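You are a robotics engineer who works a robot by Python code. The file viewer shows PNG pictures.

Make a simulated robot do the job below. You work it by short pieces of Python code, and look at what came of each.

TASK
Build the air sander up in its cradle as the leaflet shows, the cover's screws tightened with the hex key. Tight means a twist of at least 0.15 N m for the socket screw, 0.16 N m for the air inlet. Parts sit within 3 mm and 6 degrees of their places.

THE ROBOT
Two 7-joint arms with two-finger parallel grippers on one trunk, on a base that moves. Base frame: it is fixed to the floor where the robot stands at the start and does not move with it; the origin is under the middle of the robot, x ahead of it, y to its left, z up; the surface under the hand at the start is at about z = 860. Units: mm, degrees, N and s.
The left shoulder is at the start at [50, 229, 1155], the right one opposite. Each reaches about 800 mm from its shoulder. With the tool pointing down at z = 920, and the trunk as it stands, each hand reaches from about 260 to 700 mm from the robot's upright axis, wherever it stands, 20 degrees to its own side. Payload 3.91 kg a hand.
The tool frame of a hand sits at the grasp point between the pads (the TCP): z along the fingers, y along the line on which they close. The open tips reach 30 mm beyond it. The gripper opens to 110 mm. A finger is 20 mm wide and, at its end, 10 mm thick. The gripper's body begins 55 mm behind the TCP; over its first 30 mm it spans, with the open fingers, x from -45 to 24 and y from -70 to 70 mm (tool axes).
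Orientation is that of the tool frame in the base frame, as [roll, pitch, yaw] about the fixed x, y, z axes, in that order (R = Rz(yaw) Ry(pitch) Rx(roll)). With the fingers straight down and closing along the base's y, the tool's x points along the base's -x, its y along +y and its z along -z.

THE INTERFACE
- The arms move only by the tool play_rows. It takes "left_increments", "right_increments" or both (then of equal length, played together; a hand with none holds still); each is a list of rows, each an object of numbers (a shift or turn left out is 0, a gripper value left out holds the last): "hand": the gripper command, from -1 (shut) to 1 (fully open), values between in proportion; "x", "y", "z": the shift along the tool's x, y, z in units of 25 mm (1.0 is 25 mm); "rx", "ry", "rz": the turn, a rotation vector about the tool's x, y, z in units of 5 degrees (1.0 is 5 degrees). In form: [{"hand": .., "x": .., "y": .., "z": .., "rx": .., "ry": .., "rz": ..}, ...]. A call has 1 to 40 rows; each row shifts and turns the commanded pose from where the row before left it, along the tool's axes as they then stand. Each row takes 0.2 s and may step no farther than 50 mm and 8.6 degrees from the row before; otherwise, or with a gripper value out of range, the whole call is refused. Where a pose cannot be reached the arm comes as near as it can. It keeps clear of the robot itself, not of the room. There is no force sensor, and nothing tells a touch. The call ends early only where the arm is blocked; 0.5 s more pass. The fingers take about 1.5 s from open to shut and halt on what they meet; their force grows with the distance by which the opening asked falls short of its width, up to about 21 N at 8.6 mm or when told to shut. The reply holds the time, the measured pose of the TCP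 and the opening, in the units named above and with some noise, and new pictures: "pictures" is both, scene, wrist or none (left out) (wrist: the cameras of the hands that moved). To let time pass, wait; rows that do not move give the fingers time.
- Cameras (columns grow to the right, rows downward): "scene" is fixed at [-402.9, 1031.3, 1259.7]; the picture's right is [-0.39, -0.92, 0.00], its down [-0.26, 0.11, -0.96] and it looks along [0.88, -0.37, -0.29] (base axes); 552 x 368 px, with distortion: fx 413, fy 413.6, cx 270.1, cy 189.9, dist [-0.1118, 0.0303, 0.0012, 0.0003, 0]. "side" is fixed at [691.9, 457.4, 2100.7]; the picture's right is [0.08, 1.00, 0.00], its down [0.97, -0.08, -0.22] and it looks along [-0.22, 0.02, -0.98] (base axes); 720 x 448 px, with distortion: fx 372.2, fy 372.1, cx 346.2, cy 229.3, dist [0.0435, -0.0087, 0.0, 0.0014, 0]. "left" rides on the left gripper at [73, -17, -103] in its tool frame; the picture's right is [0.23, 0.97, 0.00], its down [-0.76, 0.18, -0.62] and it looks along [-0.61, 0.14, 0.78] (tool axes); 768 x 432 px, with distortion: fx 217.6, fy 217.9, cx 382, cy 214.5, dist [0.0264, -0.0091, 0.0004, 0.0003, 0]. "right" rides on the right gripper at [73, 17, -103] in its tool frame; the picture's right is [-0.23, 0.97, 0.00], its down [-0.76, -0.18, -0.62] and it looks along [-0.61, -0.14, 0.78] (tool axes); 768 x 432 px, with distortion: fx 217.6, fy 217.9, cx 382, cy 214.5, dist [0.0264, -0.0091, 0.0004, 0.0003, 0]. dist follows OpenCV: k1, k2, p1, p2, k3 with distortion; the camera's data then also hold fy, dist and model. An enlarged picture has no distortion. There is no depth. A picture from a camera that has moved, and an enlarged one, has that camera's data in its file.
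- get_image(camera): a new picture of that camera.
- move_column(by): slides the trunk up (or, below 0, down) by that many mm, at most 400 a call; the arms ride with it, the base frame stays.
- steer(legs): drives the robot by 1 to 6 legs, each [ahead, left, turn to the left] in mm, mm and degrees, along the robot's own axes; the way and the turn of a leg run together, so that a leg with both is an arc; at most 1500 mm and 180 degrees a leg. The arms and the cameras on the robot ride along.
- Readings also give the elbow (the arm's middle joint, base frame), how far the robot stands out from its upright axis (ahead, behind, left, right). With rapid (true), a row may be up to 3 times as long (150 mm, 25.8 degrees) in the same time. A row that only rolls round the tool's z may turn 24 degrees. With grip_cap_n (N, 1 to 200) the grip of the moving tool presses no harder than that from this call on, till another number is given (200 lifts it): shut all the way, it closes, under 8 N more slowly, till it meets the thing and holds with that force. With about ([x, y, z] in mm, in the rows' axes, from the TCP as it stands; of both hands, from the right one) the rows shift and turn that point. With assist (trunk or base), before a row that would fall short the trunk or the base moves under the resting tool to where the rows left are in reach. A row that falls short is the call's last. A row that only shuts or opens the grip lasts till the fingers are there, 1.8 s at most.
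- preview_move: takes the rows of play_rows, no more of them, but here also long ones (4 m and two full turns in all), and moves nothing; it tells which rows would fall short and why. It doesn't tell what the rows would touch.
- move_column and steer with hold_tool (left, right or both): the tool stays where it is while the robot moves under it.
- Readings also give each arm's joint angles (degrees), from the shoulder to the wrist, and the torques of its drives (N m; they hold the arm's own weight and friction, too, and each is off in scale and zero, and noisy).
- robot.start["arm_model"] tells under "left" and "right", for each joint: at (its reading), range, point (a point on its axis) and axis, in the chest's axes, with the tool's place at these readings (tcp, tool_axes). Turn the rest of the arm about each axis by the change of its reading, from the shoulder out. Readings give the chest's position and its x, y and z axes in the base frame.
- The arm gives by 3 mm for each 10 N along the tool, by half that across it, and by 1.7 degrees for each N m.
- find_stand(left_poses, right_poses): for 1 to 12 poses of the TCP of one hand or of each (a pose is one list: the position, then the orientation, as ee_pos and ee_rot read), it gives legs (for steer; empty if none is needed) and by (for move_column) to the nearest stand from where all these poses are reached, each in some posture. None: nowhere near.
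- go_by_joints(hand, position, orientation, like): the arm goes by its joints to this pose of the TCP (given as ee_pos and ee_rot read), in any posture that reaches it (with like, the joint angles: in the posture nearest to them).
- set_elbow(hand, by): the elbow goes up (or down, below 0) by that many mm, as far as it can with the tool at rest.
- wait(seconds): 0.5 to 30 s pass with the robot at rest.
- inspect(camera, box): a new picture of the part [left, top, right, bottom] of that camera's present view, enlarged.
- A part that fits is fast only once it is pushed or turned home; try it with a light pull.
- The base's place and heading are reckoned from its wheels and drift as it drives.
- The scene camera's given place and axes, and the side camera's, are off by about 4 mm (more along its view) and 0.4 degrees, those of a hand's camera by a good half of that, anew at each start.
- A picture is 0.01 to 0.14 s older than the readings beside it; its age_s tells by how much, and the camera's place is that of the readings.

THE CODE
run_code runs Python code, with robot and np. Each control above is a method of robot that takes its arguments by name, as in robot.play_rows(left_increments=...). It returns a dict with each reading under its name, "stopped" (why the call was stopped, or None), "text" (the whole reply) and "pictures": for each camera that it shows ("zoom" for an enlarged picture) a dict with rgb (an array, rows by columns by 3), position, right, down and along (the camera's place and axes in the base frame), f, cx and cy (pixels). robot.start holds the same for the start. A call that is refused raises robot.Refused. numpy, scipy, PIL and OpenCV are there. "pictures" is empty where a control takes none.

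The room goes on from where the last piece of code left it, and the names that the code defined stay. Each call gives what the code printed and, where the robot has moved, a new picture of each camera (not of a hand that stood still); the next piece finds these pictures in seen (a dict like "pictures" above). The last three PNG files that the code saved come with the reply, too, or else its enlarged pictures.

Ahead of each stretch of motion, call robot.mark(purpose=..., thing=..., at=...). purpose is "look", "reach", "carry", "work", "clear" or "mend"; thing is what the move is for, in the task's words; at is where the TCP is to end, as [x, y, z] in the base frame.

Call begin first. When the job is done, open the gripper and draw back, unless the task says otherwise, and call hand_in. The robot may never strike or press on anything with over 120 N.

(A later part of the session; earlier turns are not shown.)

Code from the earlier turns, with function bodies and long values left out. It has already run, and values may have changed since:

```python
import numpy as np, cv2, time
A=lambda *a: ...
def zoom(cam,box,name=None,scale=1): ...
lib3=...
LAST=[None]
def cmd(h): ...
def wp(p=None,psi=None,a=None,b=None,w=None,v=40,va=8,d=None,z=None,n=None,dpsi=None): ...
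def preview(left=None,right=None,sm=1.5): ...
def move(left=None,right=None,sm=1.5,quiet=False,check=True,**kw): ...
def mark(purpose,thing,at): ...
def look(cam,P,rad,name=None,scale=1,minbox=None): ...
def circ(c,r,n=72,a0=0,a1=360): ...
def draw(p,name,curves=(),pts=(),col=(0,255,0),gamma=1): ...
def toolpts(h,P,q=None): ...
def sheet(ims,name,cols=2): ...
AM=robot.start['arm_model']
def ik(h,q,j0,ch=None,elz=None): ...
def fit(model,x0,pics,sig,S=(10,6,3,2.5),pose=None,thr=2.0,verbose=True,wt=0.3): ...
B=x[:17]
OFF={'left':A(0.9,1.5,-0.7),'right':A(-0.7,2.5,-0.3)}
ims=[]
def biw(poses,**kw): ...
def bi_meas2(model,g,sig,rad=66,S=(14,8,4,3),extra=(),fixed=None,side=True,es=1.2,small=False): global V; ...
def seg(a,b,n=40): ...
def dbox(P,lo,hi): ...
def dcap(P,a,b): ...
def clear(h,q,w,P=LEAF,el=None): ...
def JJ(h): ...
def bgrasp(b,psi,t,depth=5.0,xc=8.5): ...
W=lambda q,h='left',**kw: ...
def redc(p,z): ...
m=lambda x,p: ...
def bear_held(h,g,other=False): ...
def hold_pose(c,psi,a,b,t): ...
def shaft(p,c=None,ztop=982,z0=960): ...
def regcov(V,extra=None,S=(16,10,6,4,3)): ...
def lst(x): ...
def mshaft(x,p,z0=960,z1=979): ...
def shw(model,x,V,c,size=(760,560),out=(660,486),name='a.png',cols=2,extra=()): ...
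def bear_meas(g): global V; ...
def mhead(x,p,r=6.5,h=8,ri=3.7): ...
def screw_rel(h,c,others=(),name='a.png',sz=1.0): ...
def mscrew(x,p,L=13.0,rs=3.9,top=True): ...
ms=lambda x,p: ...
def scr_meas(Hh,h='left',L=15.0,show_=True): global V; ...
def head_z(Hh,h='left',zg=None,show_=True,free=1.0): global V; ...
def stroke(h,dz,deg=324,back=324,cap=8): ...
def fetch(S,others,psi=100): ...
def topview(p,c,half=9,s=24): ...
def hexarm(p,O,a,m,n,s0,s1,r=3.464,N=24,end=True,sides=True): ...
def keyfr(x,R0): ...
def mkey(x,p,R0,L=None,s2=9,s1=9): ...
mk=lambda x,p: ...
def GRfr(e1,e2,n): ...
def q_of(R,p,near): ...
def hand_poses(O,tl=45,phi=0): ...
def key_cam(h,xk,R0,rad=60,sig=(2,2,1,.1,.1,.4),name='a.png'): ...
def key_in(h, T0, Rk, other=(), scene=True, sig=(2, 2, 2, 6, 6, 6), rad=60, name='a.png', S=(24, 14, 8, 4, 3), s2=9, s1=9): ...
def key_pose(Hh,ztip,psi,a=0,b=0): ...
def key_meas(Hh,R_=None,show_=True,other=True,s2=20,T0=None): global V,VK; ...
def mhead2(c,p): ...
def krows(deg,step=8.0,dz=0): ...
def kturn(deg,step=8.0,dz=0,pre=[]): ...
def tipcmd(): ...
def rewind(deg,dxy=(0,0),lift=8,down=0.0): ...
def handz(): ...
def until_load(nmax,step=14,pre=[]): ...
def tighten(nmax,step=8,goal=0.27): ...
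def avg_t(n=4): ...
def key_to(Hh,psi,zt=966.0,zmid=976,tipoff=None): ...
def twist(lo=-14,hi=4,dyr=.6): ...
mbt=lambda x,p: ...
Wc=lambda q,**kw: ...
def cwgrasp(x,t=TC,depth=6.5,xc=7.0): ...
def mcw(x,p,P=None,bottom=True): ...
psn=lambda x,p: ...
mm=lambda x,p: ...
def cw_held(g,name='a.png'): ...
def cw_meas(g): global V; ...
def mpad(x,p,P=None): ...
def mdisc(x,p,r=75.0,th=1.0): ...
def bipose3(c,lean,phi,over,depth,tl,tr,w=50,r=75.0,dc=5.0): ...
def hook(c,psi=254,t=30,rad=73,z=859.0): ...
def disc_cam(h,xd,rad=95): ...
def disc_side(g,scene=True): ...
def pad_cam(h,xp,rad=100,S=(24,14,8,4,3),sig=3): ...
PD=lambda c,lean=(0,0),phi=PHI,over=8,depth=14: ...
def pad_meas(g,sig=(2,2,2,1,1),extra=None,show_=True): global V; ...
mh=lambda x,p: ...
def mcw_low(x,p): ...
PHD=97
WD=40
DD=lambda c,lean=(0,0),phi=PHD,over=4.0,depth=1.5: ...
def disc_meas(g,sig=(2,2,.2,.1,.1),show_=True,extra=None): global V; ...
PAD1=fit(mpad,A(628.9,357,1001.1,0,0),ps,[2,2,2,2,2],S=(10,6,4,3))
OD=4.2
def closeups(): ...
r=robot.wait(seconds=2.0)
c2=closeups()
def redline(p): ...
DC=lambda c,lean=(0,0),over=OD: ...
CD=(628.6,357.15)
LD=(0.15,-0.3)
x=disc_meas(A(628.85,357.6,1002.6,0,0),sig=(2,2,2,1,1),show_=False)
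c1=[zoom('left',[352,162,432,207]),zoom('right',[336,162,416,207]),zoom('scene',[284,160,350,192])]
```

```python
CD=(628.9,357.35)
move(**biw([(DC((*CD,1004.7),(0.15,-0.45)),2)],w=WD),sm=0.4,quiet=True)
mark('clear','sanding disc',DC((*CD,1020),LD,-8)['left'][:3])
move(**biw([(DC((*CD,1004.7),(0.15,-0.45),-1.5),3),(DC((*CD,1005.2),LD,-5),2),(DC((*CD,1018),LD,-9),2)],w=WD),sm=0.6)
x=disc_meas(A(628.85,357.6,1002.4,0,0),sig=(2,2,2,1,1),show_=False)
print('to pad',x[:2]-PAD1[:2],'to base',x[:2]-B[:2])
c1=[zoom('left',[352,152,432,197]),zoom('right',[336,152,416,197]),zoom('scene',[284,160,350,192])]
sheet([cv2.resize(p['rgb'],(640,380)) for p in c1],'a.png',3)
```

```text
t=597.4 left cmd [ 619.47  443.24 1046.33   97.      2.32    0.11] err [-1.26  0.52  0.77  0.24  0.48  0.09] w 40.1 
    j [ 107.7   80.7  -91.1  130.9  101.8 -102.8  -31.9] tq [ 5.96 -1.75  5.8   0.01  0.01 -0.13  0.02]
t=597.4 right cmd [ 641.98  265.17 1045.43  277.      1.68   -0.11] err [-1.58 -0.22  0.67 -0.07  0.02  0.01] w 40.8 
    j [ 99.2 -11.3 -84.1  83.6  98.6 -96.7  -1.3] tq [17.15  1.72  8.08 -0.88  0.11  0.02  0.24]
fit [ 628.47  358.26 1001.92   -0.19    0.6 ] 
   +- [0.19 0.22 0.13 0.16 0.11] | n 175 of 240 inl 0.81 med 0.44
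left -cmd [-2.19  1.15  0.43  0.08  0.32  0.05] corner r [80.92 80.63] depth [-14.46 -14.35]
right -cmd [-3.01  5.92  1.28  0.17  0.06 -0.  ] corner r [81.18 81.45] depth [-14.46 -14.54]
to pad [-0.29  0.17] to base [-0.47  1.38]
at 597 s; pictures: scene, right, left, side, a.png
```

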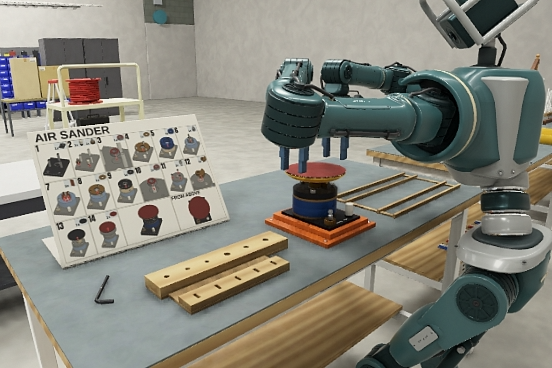

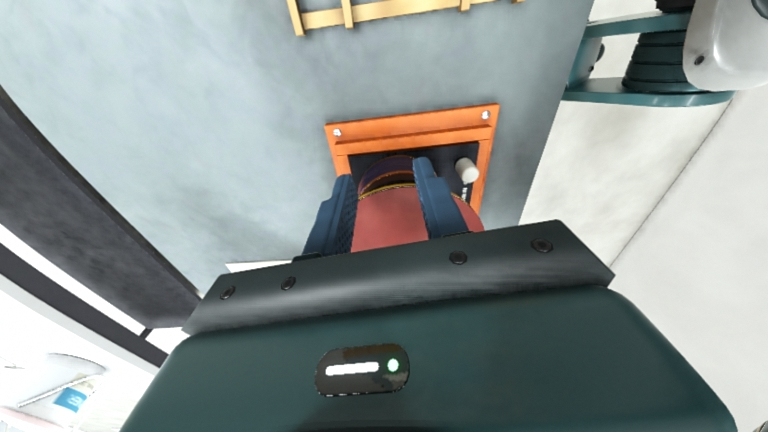

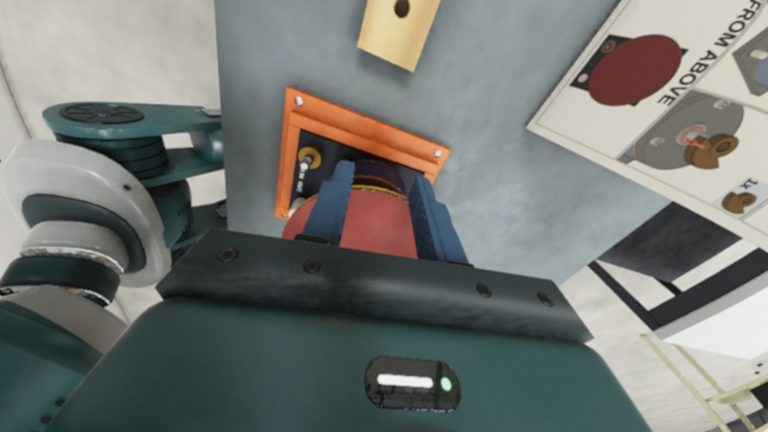

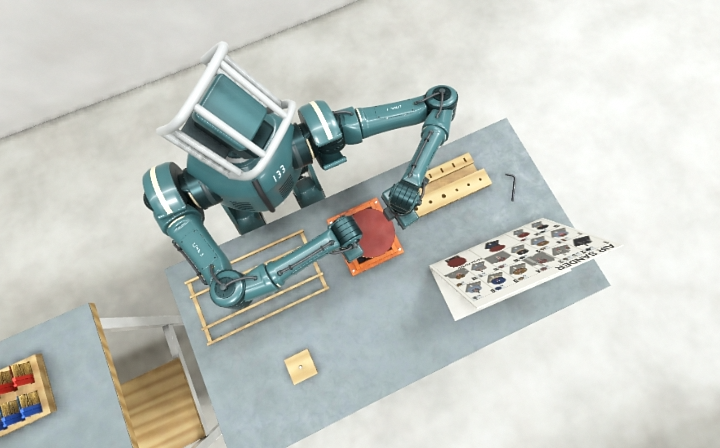

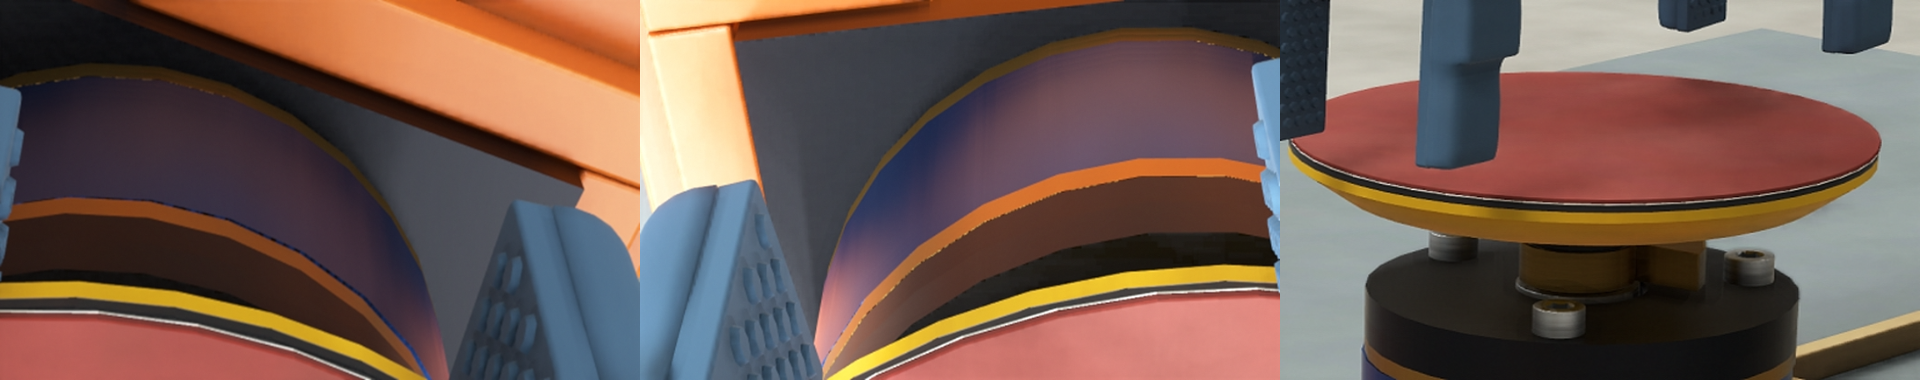

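```python
print(cmd('left'),cmd('right'),OFF)
r=robot.get_image(camera='scene'); a=r['pictures']['scene']['rgb']
r=robot.get_image(camera='side'); b=r['pictures']['side']['rgb']
r=robot.get_image(camera='left'); c=r['pictures']['left']['rgb']
r=robot.get_image(camera='right'); d=r['pictures']['right']['rgb']
sheet([a,b,c,d],'a.png',2)
import os
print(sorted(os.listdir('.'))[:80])
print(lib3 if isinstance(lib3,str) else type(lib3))
```

```text
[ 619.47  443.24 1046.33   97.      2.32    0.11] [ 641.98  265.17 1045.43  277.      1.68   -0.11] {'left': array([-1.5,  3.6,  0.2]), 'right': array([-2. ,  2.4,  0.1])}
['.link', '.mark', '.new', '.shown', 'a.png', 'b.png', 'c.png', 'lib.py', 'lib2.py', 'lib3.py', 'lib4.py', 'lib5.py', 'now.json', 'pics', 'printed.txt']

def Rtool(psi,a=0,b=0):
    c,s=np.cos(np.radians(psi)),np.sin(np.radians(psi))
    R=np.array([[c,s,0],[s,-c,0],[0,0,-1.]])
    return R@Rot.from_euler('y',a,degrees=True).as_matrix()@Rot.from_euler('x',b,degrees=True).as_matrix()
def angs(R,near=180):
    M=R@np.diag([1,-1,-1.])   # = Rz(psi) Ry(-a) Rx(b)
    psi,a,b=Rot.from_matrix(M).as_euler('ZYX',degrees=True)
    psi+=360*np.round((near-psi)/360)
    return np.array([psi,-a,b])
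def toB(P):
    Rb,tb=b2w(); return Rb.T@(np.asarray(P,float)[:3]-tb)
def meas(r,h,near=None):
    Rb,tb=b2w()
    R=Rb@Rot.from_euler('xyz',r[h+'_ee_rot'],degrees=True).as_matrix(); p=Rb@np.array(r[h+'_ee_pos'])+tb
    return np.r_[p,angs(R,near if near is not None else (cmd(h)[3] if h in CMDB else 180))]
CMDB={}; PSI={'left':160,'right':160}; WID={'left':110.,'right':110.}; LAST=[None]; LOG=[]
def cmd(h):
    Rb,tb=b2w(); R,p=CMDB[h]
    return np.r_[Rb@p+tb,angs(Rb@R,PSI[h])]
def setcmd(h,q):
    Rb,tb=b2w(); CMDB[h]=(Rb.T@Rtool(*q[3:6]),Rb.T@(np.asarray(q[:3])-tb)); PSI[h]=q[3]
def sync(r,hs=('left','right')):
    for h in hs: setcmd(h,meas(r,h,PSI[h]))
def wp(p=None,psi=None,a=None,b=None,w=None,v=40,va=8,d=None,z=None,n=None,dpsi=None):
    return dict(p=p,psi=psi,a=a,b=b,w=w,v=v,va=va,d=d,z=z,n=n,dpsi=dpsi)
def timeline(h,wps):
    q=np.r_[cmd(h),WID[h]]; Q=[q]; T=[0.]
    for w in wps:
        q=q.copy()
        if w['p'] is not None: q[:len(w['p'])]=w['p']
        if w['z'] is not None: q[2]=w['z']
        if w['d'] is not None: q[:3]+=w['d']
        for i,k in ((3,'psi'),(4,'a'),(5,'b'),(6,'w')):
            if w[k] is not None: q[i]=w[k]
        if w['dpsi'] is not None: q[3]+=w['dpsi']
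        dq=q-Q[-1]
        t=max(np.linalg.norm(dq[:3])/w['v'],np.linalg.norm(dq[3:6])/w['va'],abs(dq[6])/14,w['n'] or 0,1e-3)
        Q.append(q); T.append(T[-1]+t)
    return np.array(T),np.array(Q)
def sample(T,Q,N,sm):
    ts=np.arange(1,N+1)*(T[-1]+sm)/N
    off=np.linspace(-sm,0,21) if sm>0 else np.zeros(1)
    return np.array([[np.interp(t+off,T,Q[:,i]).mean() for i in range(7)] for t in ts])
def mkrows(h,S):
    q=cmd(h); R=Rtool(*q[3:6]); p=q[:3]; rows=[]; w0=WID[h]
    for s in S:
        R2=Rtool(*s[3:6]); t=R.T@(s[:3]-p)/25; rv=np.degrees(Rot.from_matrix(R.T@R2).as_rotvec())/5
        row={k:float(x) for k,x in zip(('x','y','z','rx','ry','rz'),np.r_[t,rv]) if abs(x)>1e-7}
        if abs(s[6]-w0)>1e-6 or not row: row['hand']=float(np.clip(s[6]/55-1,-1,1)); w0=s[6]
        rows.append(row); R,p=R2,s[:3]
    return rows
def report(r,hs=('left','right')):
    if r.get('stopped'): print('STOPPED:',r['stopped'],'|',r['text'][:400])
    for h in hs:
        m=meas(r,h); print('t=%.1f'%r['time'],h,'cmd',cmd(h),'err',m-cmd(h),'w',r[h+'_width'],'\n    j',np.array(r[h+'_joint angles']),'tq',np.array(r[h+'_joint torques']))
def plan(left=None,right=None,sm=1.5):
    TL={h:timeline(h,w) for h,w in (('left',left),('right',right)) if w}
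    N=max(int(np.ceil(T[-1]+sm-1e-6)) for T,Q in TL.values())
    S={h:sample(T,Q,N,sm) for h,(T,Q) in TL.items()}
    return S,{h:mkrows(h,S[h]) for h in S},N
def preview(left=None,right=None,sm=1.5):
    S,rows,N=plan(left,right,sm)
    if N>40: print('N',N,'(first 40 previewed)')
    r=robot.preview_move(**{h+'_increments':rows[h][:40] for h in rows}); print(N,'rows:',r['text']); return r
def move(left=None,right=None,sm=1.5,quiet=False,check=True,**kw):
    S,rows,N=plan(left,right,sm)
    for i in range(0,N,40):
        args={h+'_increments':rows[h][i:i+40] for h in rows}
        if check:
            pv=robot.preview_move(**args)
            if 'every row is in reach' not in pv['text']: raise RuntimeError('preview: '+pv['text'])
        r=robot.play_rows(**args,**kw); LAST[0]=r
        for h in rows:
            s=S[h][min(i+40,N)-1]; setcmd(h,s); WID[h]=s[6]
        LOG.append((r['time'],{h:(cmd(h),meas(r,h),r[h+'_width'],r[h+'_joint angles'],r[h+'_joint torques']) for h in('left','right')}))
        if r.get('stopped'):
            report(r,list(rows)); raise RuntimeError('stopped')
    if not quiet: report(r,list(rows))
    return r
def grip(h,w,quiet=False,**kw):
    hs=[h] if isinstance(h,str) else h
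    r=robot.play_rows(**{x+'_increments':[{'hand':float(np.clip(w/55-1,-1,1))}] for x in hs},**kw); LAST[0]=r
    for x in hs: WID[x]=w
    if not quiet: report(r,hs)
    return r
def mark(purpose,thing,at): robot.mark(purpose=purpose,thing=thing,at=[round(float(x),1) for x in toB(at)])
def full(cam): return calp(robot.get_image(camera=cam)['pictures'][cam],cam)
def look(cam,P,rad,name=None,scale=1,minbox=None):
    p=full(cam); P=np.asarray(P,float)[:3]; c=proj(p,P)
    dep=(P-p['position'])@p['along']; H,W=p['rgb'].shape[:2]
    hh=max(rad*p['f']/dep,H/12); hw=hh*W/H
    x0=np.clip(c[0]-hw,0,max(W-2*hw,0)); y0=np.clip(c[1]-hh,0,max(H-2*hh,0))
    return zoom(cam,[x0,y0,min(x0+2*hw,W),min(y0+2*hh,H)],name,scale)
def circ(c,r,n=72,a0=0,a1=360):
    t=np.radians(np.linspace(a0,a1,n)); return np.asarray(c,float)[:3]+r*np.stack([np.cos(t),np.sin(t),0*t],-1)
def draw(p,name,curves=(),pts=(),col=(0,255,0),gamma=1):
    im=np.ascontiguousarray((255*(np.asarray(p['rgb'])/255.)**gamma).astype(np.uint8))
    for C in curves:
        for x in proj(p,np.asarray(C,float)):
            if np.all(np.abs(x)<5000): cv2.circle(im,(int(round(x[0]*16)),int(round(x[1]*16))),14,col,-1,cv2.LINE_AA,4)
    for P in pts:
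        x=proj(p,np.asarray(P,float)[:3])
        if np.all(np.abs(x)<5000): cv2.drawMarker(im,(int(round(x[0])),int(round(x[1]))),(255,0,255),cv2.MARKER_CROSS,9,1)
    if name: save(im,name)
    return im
at 597 s; pictures: a.png
```

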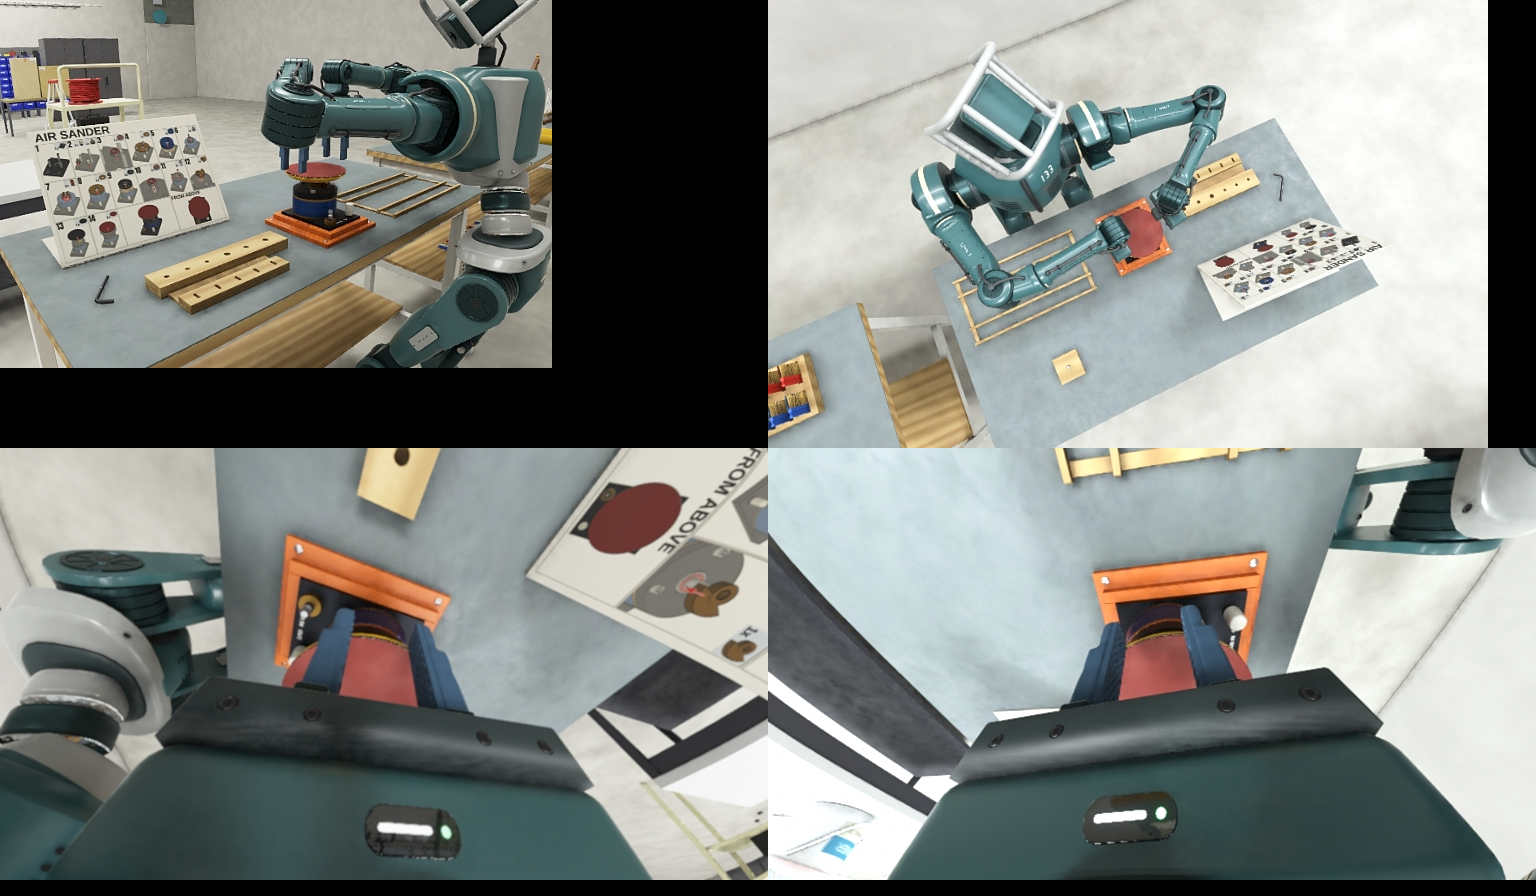

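```python
p1=zoom('scene',[50,200,142,261]); p2=zoom('scene',[130,185,222,246]); p3=zoom('scene',[262,150,372,223])
print(p1['rgb'].shape)
sheet([cv2.resize(np.asarray(p['rgb']),(900,600),interpolation=cv2.INTER_CUBIC) for p in (p1,p2,p3)],'a.png',2)
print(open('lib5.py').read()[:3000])
```

```text
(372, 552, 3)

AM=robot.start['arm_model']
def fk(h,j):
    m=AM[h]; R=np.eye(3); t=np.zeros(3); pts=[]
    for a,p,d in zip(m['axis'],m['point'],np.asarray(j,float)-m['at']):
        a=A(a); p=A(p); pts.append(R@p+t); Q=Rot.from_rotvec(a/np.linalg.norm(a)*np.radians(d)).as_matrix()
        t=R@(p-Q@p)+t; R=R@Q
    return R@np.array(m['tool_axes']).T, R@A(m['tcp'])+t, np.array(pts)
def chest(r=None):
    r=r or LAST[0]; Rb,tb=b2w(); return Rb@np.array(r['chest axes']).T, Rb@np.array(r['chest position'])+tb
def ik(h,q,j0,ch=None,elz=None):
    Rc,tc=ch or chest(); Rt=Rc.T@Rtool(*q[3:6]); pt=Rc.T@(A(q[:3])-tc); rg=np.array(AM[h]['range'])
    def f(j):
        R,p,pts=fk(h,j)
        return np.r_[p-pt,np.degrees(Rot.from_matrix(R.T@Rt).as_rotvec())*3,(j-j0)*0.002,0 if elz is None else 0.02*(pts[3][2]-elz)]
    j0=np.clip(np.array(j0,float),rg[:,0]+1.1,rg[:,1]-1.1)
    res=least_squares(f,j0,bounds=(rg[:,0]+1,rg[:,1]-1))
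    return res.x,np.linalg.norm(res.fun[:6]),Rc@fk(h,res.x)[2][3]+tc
at 597 s; pictures: a.png
```

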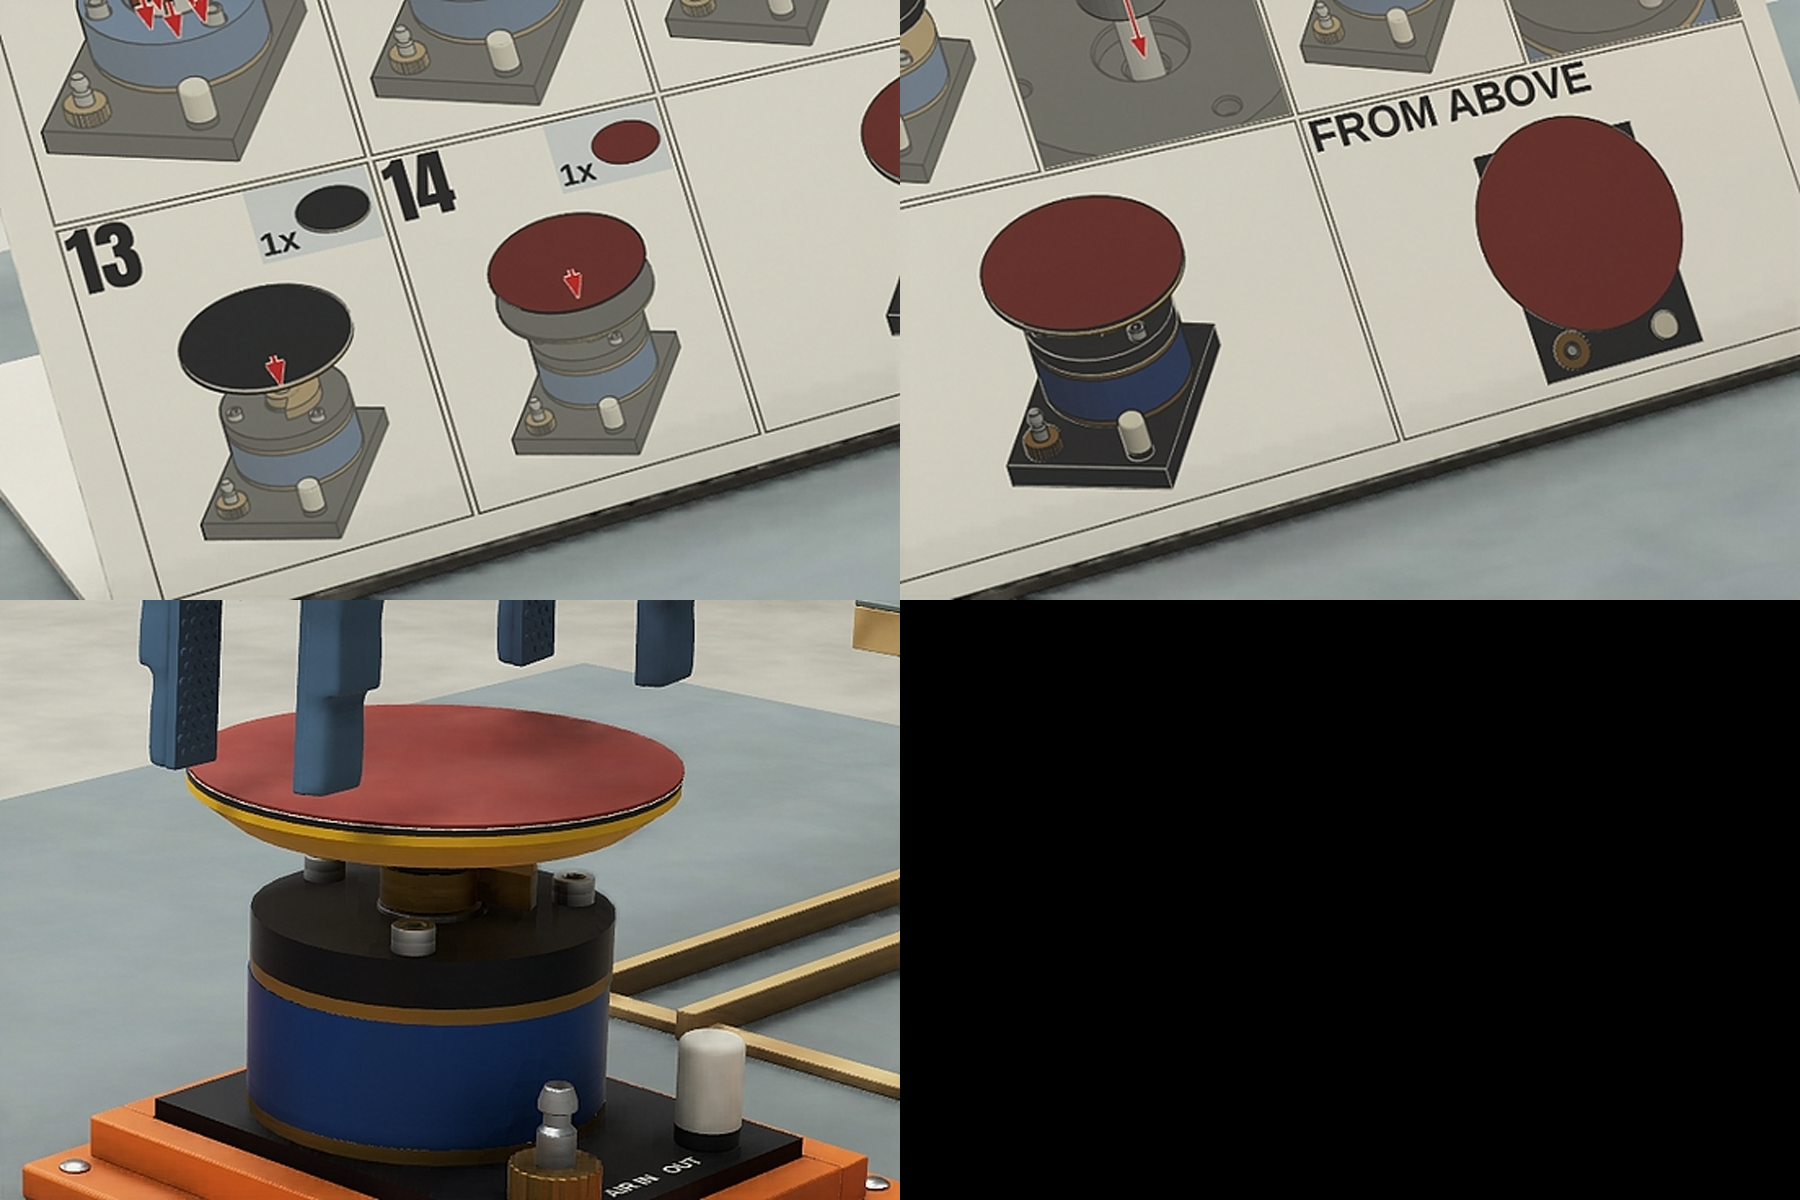

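```python
qP=np.array([628.8,357.6,1037.0,277,0,0])
Lw=[wp(p=[612,480,1056],a=0,b=0,w=60,v=25),wp(p=[585,590,1060],psi=110,w=80,v=35)]
Rw=[wp(d=[0,0,0],n=1.0),wp(p=[qP[0]+2,qP[1]-12,1046],a=0,b=0,w=3,v=24),W(qP,'right',v=8)]
preview(left=Lw,right=Rw)
mark('reach','sanding disc',qP[:3])
r=move(left=Lw,right=Rw)
ims=[look('scene',[628.8,357.6,990],85),look('side',[628.8,357.6,1002],110)]
sheet([cv2.resize(np.asarray(p['rgb']),(900,600),interpolation=cv2.INTER_CUBIC) for p in ims],'a.png',2)
```

```text
8 rows: right hand would fall short: row 6, 7 (row 6: joint 2 at its end (1 is at the shoulder); short by 15.0 mm and 1.0 degrees; no clear posture reaches the last pose from here; it does with the base 71.0 mm ahead and 71.0 to the left; it does with the tool turned by [5.0, 14.0, 0.0] degrees about the base axes; with assist the robot looks for a place from which the rows are in reach)
Traceback (most recent call last):
  File "code205", line 7, in <module>
    r=move(left=Lw,right=Rw)
RuntimeError: preview: right hand would fall short: row 6, 7 (row 6: joint 2 at its end (1 is at the shoulder); short by 15.0 mm and 1.0 degrees; no clear posture reaches the last pose from here; it does with the base 71.0 mm ahead and 71.0 to the left; it does with the tool turned by [5.0, 14.0, 0.0] degrees about the base axes; with assist the robot looks for a place from which the rows are in reach)
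at 597 s; pictures: scene, side
```

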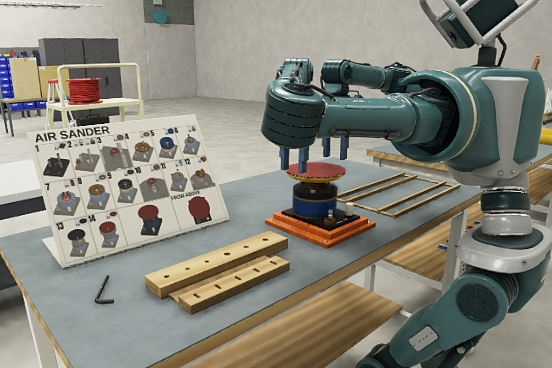

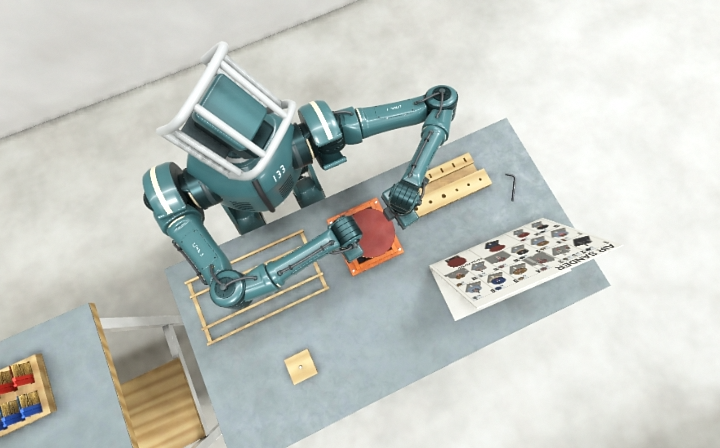

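```python
qP=np.array([628.8,357.6,1037.0,97,0,0])
Rw=[wp(p=[640,225,1056],a=0,b=0,w=60,v=25),wp(p=[620,100,1060],psi=255,w=80,v=38)]
Lw=[wp(d=[0,0,0],n=1.0),wp(p=[qP[0]+1,qP[1]+8,1046],a=0,b=0,w=3,v=24),W(qP,'left',v=8)]
preview(left=Lw,right=Rw)
qD=qP.copy(); qD[2]=1026
preview(left=Lw+[W(qD,'left',v=4)],right=Rw)
print(LAST[0]['left_joint angles'],LAST[0]['right_joint angles'])
for h in ('left','right'): print(h,AM[h]['range'])
print(ik('left',qD,LAST[0]['left_joint angles']))
```

```text
8 rows: every row is in reach
11 rows: every row is in reach
[107.7, 80.7, -91.1, 130.9, 101.8, -102.8, -31.9] [99.2, -11.3, -84.1, 83.6, 98.6, -96.7, -1.3]
left [[-66.0, 170.0], [-23.0, 147.0], [-147.0, 147.0], [2.0, 144.0], [-164.0, 164.0], [-115.0, 115.0], [-172.0, 172.0]]
right [[-66.0, 170.0], [-23.0, 147.0], [-147.0, 147.0], [2.0, 144.0], [-164.0, 164.0], [-115.0, 115.0], [-172.0, 172.0]]
(array([104.08,  65.99, -92.14, 132.65, 101.5 , -94.  , -16.16]), np.float64(3.873849865209605e-05), array([ 493.17,  624.79, 1191.08]))
at 597 s; pictures: scene, side
```

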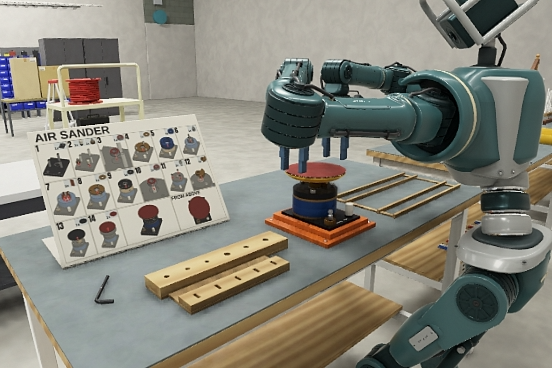

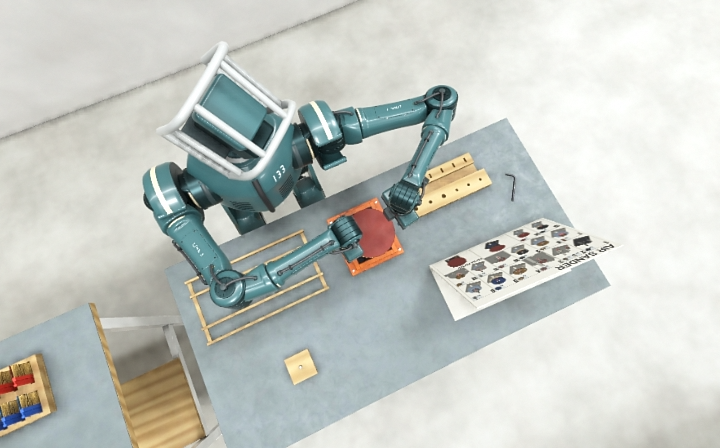

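```python
mark('reach','sanding disc',qP[:3])
r=move(left=Lw,right=Rw)
ims=[look('scene',[628.8,357.6,1000],75),look('side',[628.8,357.6,1002],110),look('left',[628.8,357.6,1002],70),look('right',[628.8,357.6,1002],110)]
tipsP=toolpts('left',[(sx*10,sy*11.5,30) for sx in(-1,1) for sy in(-1,1)],np.r_[cmd('left')[:3]+OFF['left'],cmd('left')[3:]])
sheet([cv2.resize(draw(p,None,curves=[circ([628.5,358.2,1002],62.5,60)],pts=list(tipsP)+[[628.8,357.6,1002]]),(900,580),interpolation=cv2.INTER_CUBIC) for p in ims],'a.png',2)
```

```text
t=599.6 left cmd [ 630.3  354.  1036.8   97.    -0.     0. ] err [-1.48  0.63  0.9   0.24  0.1   0.1 ] w 2.4 
    j [106.   65.  -91.9 132.  103.6 -95.  -15.5] tq [ 7.56 -0.9   5.67 -0.32 -0.01 -0.07  0.03]
t=599.6 right cmd [ 620.  100. 1060.  255.   -0.    0.] err [-1.9  -0.79  1.7   0.34 -0.1  -0.  ] w 79.8 
    j [100.6  20.5 -81.4 117.9 104.7 -95.9  23.9] tq [16.48  0.87  7.22 -1.69  0.13  0.    0.23]
at 600 s; pictures: scene, right, left, side, a.png
```

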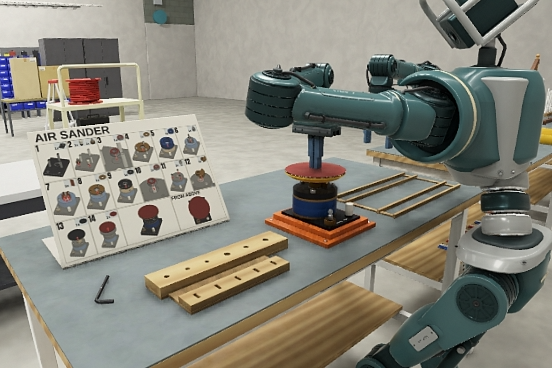

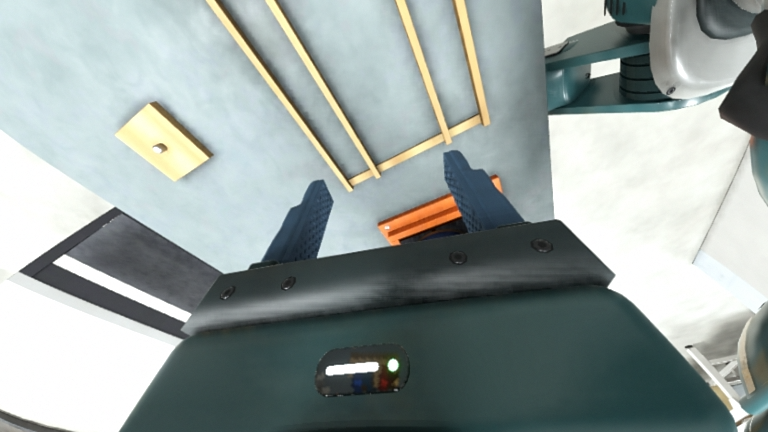

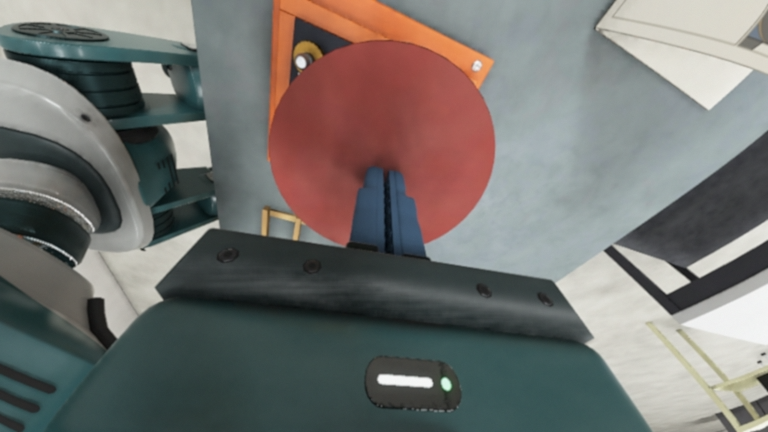

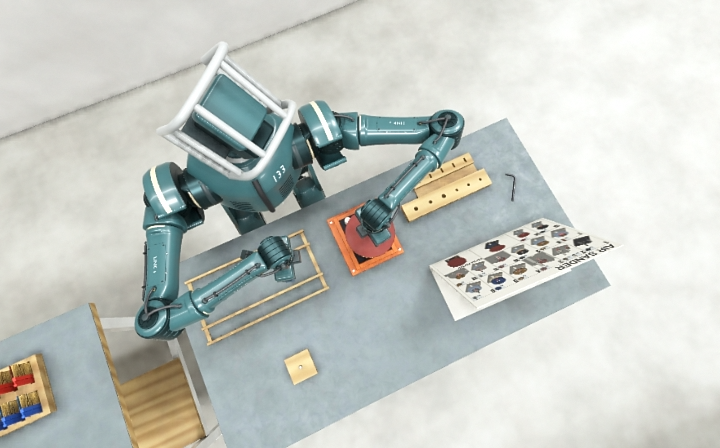

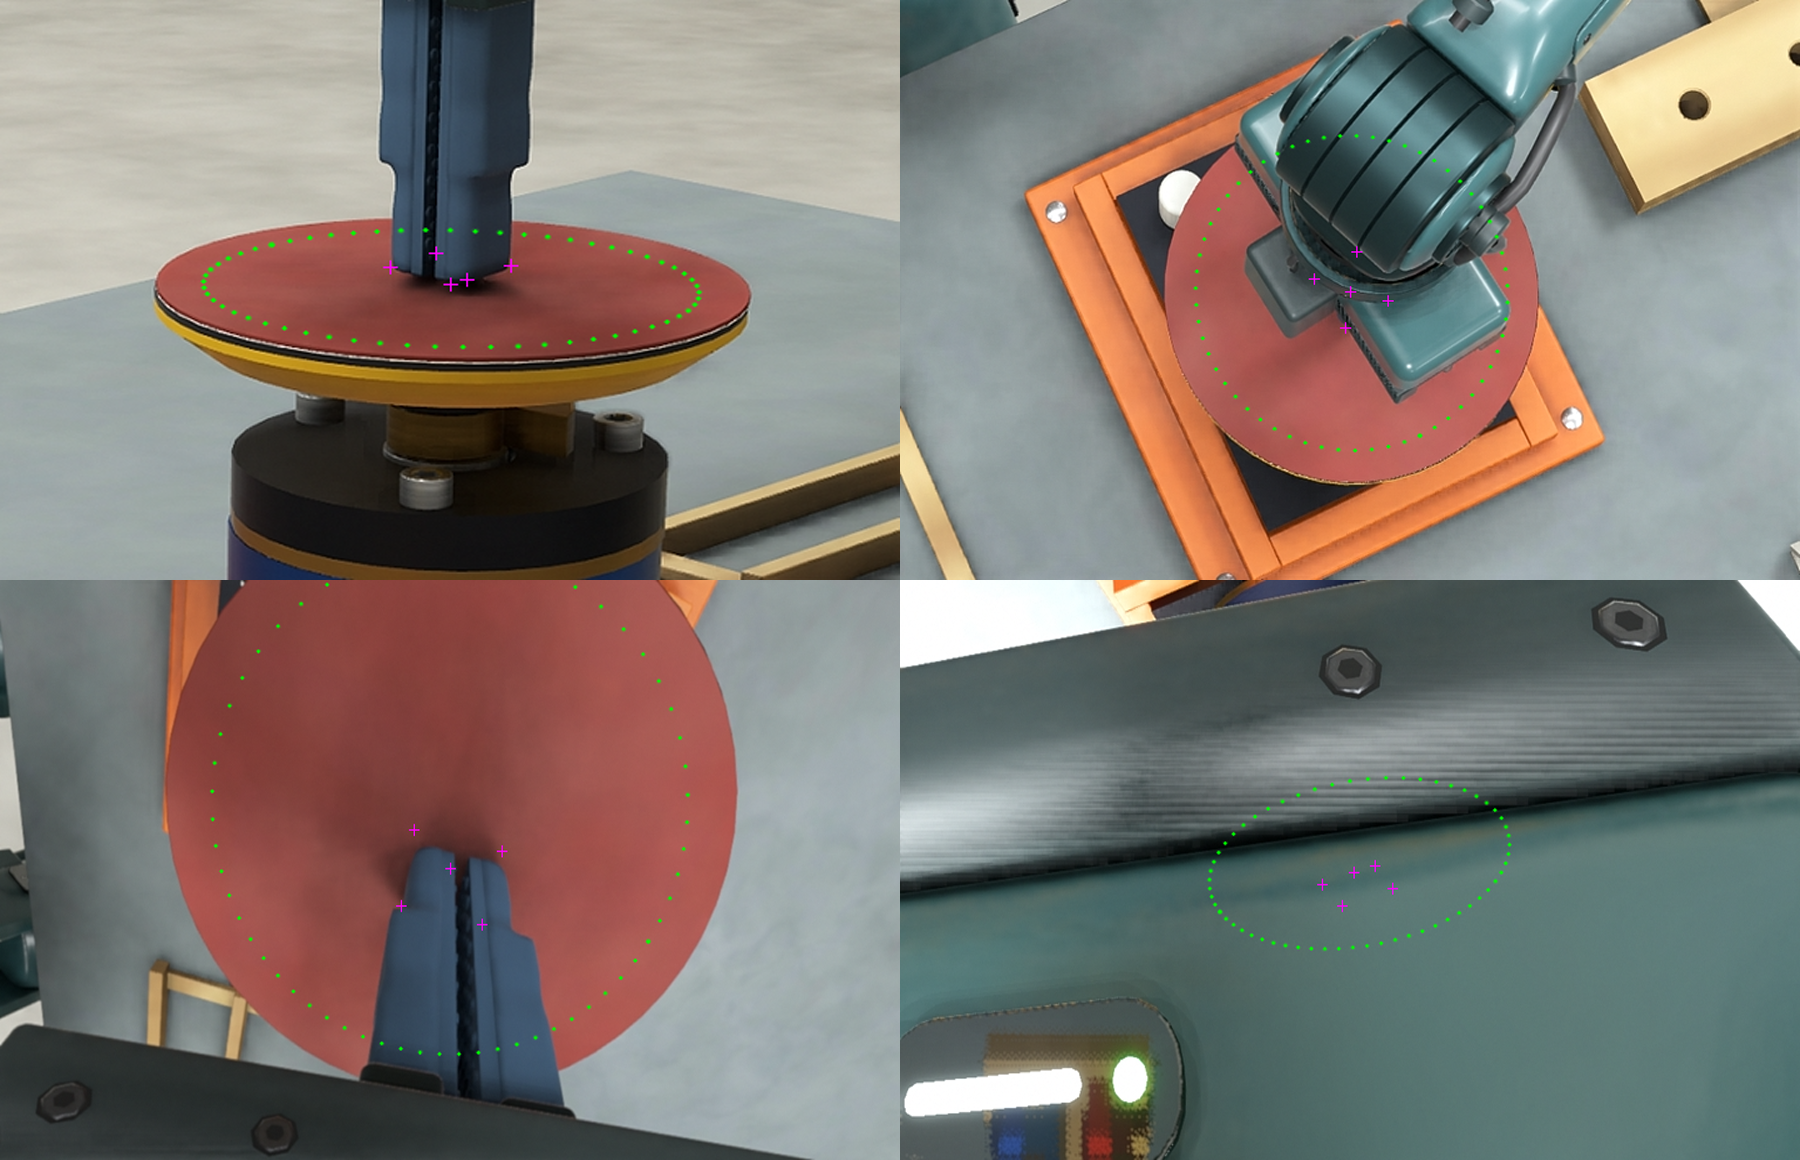

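```python
qD=qP.copy(); qD[2]=1025.5
mark('work','sanding disc',qD[:3])
r=move(left=[W(qD,'left',v=3),wp(n=1)])
ims=[look('scene',[628.8,357.6,985],75),look('left',[628.8,357.6,1002],90)]
sheet([cv2.resize(draw(p,None,curves=[circ([628.5,358.2,1002],75,60)]),(900,580),interpolation=cv2.INTER_CUBIC) for p in ims],'a.png',2)
```

```text
t=601.1 left cmd [ 630.3  354.  1025.3   97.    -0.     0. ] err [-1.26  0.66  8.5   0.24  0.   -0.3 ] w 2.4 
    j [105.3  65.4 -91.9 132.3 102.5 -94.4 -15.5] tq [ 2.06 -1.17  0.86  0.88  0.05  0.04  0.06]
at 601 s; pictures: scene, left, side, a.png
```

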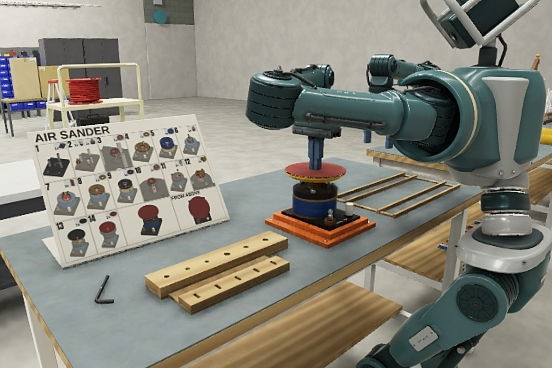

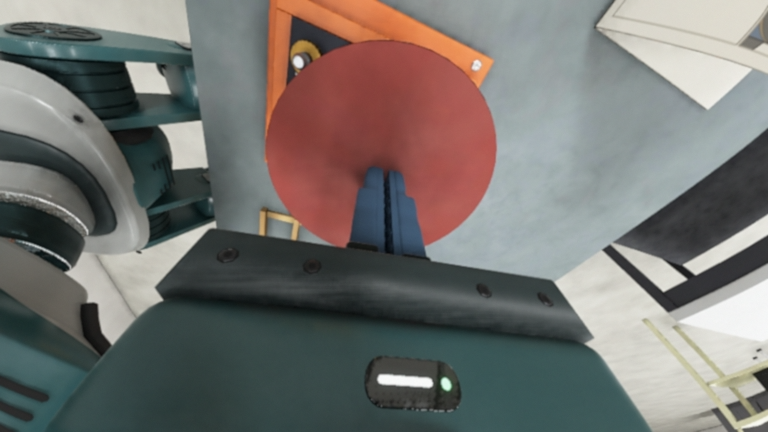

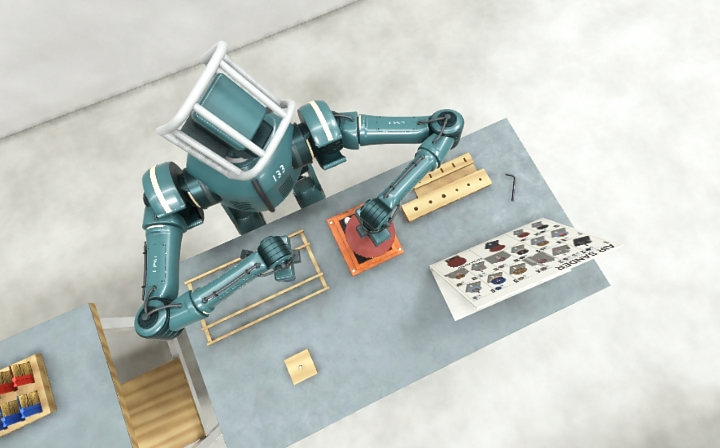

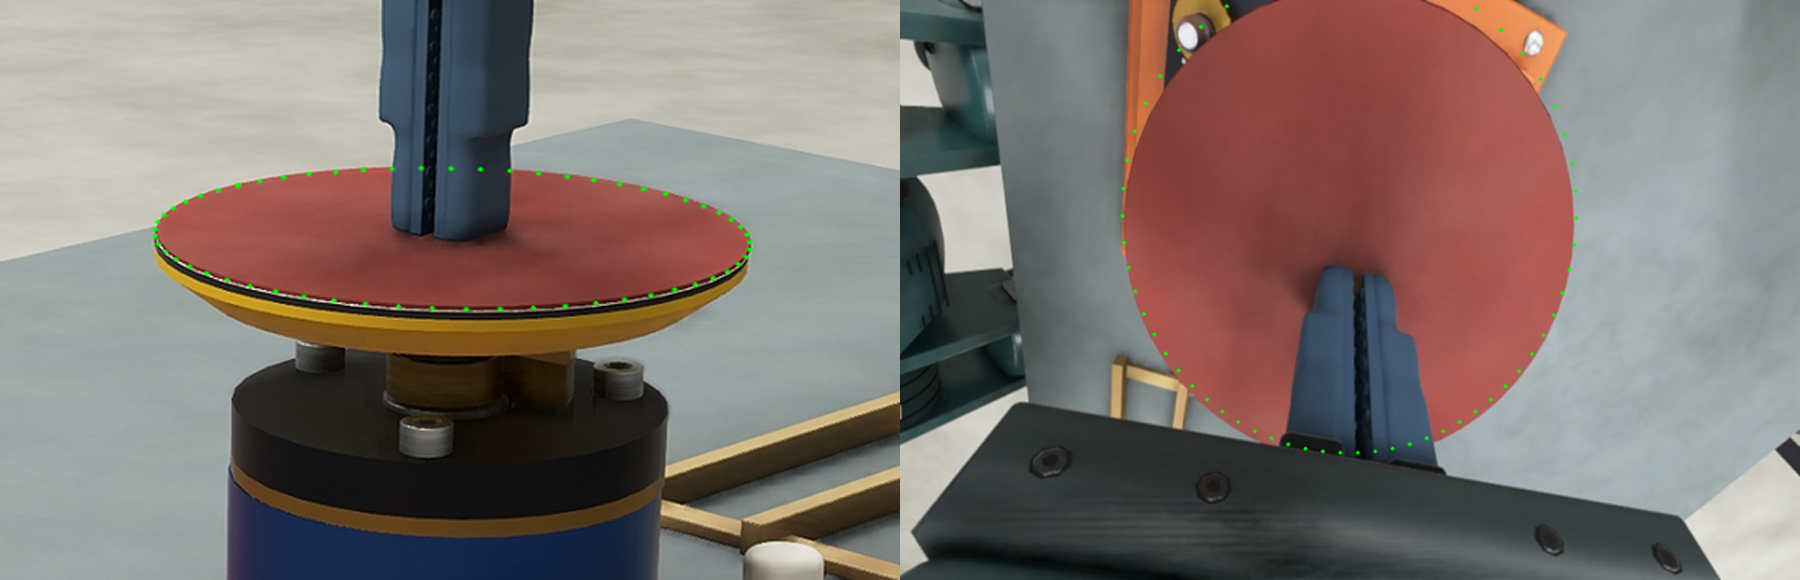

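```python
Lw=[wp(z=1040,v=7),wp(z=1056,w=12,v=14),wp(p=[615,450,1064],w=55,v=30),wp(p=[590,590,1062],psi=112,w=90,v=38)]
preview(left=Lw)
mark('clear','sanding disc',[590,590,1062])
r=move(left=Lw)
```

```text
12 rows: every row is in reach
t=604.1 left cmd [ 590.  590. 1062.  112.   -0.    0.] err [-2.49  1.32  0.6   0.04 -0.1  -0.2 ] w 90.1 
    j [ 105.2  100.9  -83.   117.4   97.8 -110.5  -50.3] tq [ 2.73 -3.16  6.01  0.55 -0.1  -0.01  0.07]
at 604 s; pictures: scene, left, side
```

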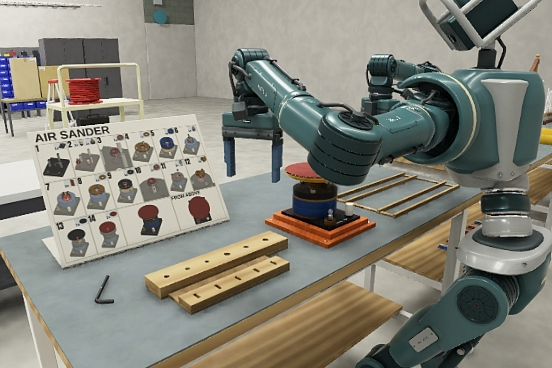

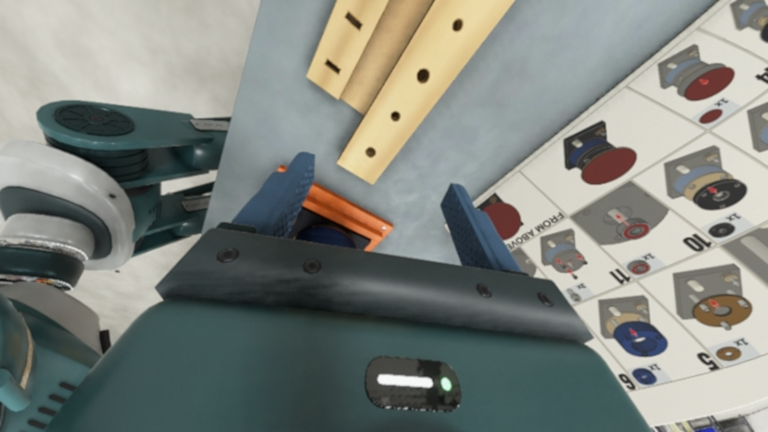

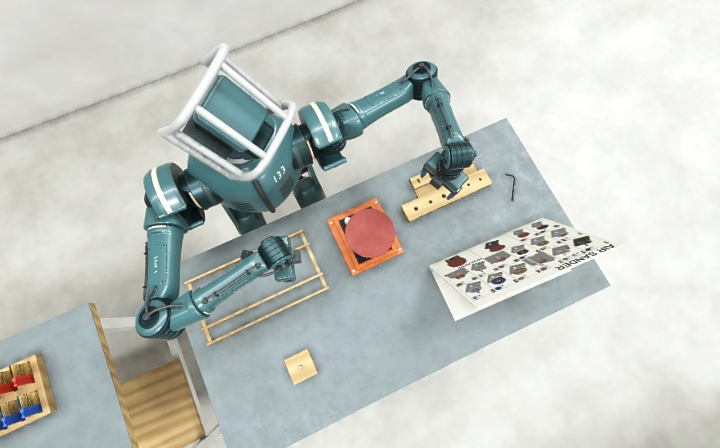

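```python
ps=look('side',[628.8,357.6,980],115,None,1.5); pc=look('scene',[628.8,357.6,945],105,None,1.5)
x=fit(mdisc,np.array([628.5,358.2,1002,0,0]),[ps],(2,2,.2,.1,.1),S=(10,6,4,3))
print('disc - base centre',x[:2]-B[:2], B)
pk=zoom('side',[470,140,560,200]); pl=look('left',[850,640,960],120)
ims=[draw(ps,None,curves=[circ([B[0],B[1],1002],75,60)]),pc['rgb'],pk['rgb'],pl['rgb']]
sheet([cv2.resize(np.asarray(i).astype(np.uint8),(950,620),interpolation=cv2.INTER_AREA) for i in ims],'a.png',2)
s0=robot.start['pictures']
a0=np.asarray(s0['side']['rgb']); a1=np.asarray(robot.get_image(camera='side')['pictures']['side']['rgb'])
b0=np.asarray(s0['scene']['rgb']); b1=np.asarray(robot.get_image(camera='scene')['pictures']['scene']['rgb'])
sheet([cv2.resize(i.astype(np.uint8),(950,610),interpolation=cv2.INTER_CUBIC) for i in (a0,a1,b0,b1)],'b.png',2)
```

```text
fit [ 628.77  357.98 1002.01    0.01   -0.01] 
   +- [0.21 0.2  0.2  0.1  0.1 ] | n 120 of 120 inl 0.72 med 0.52
disc - base centre [-0.17  1.1 ] [ 628.94  356.88  890.64    0.01   44.94  124.96   56.      6.35  -81.62   35.73    5.88    7.15   17.14 -100.19   60.     60.04    6.5 ]
at 604 s; pictures: a.png, b.png
```

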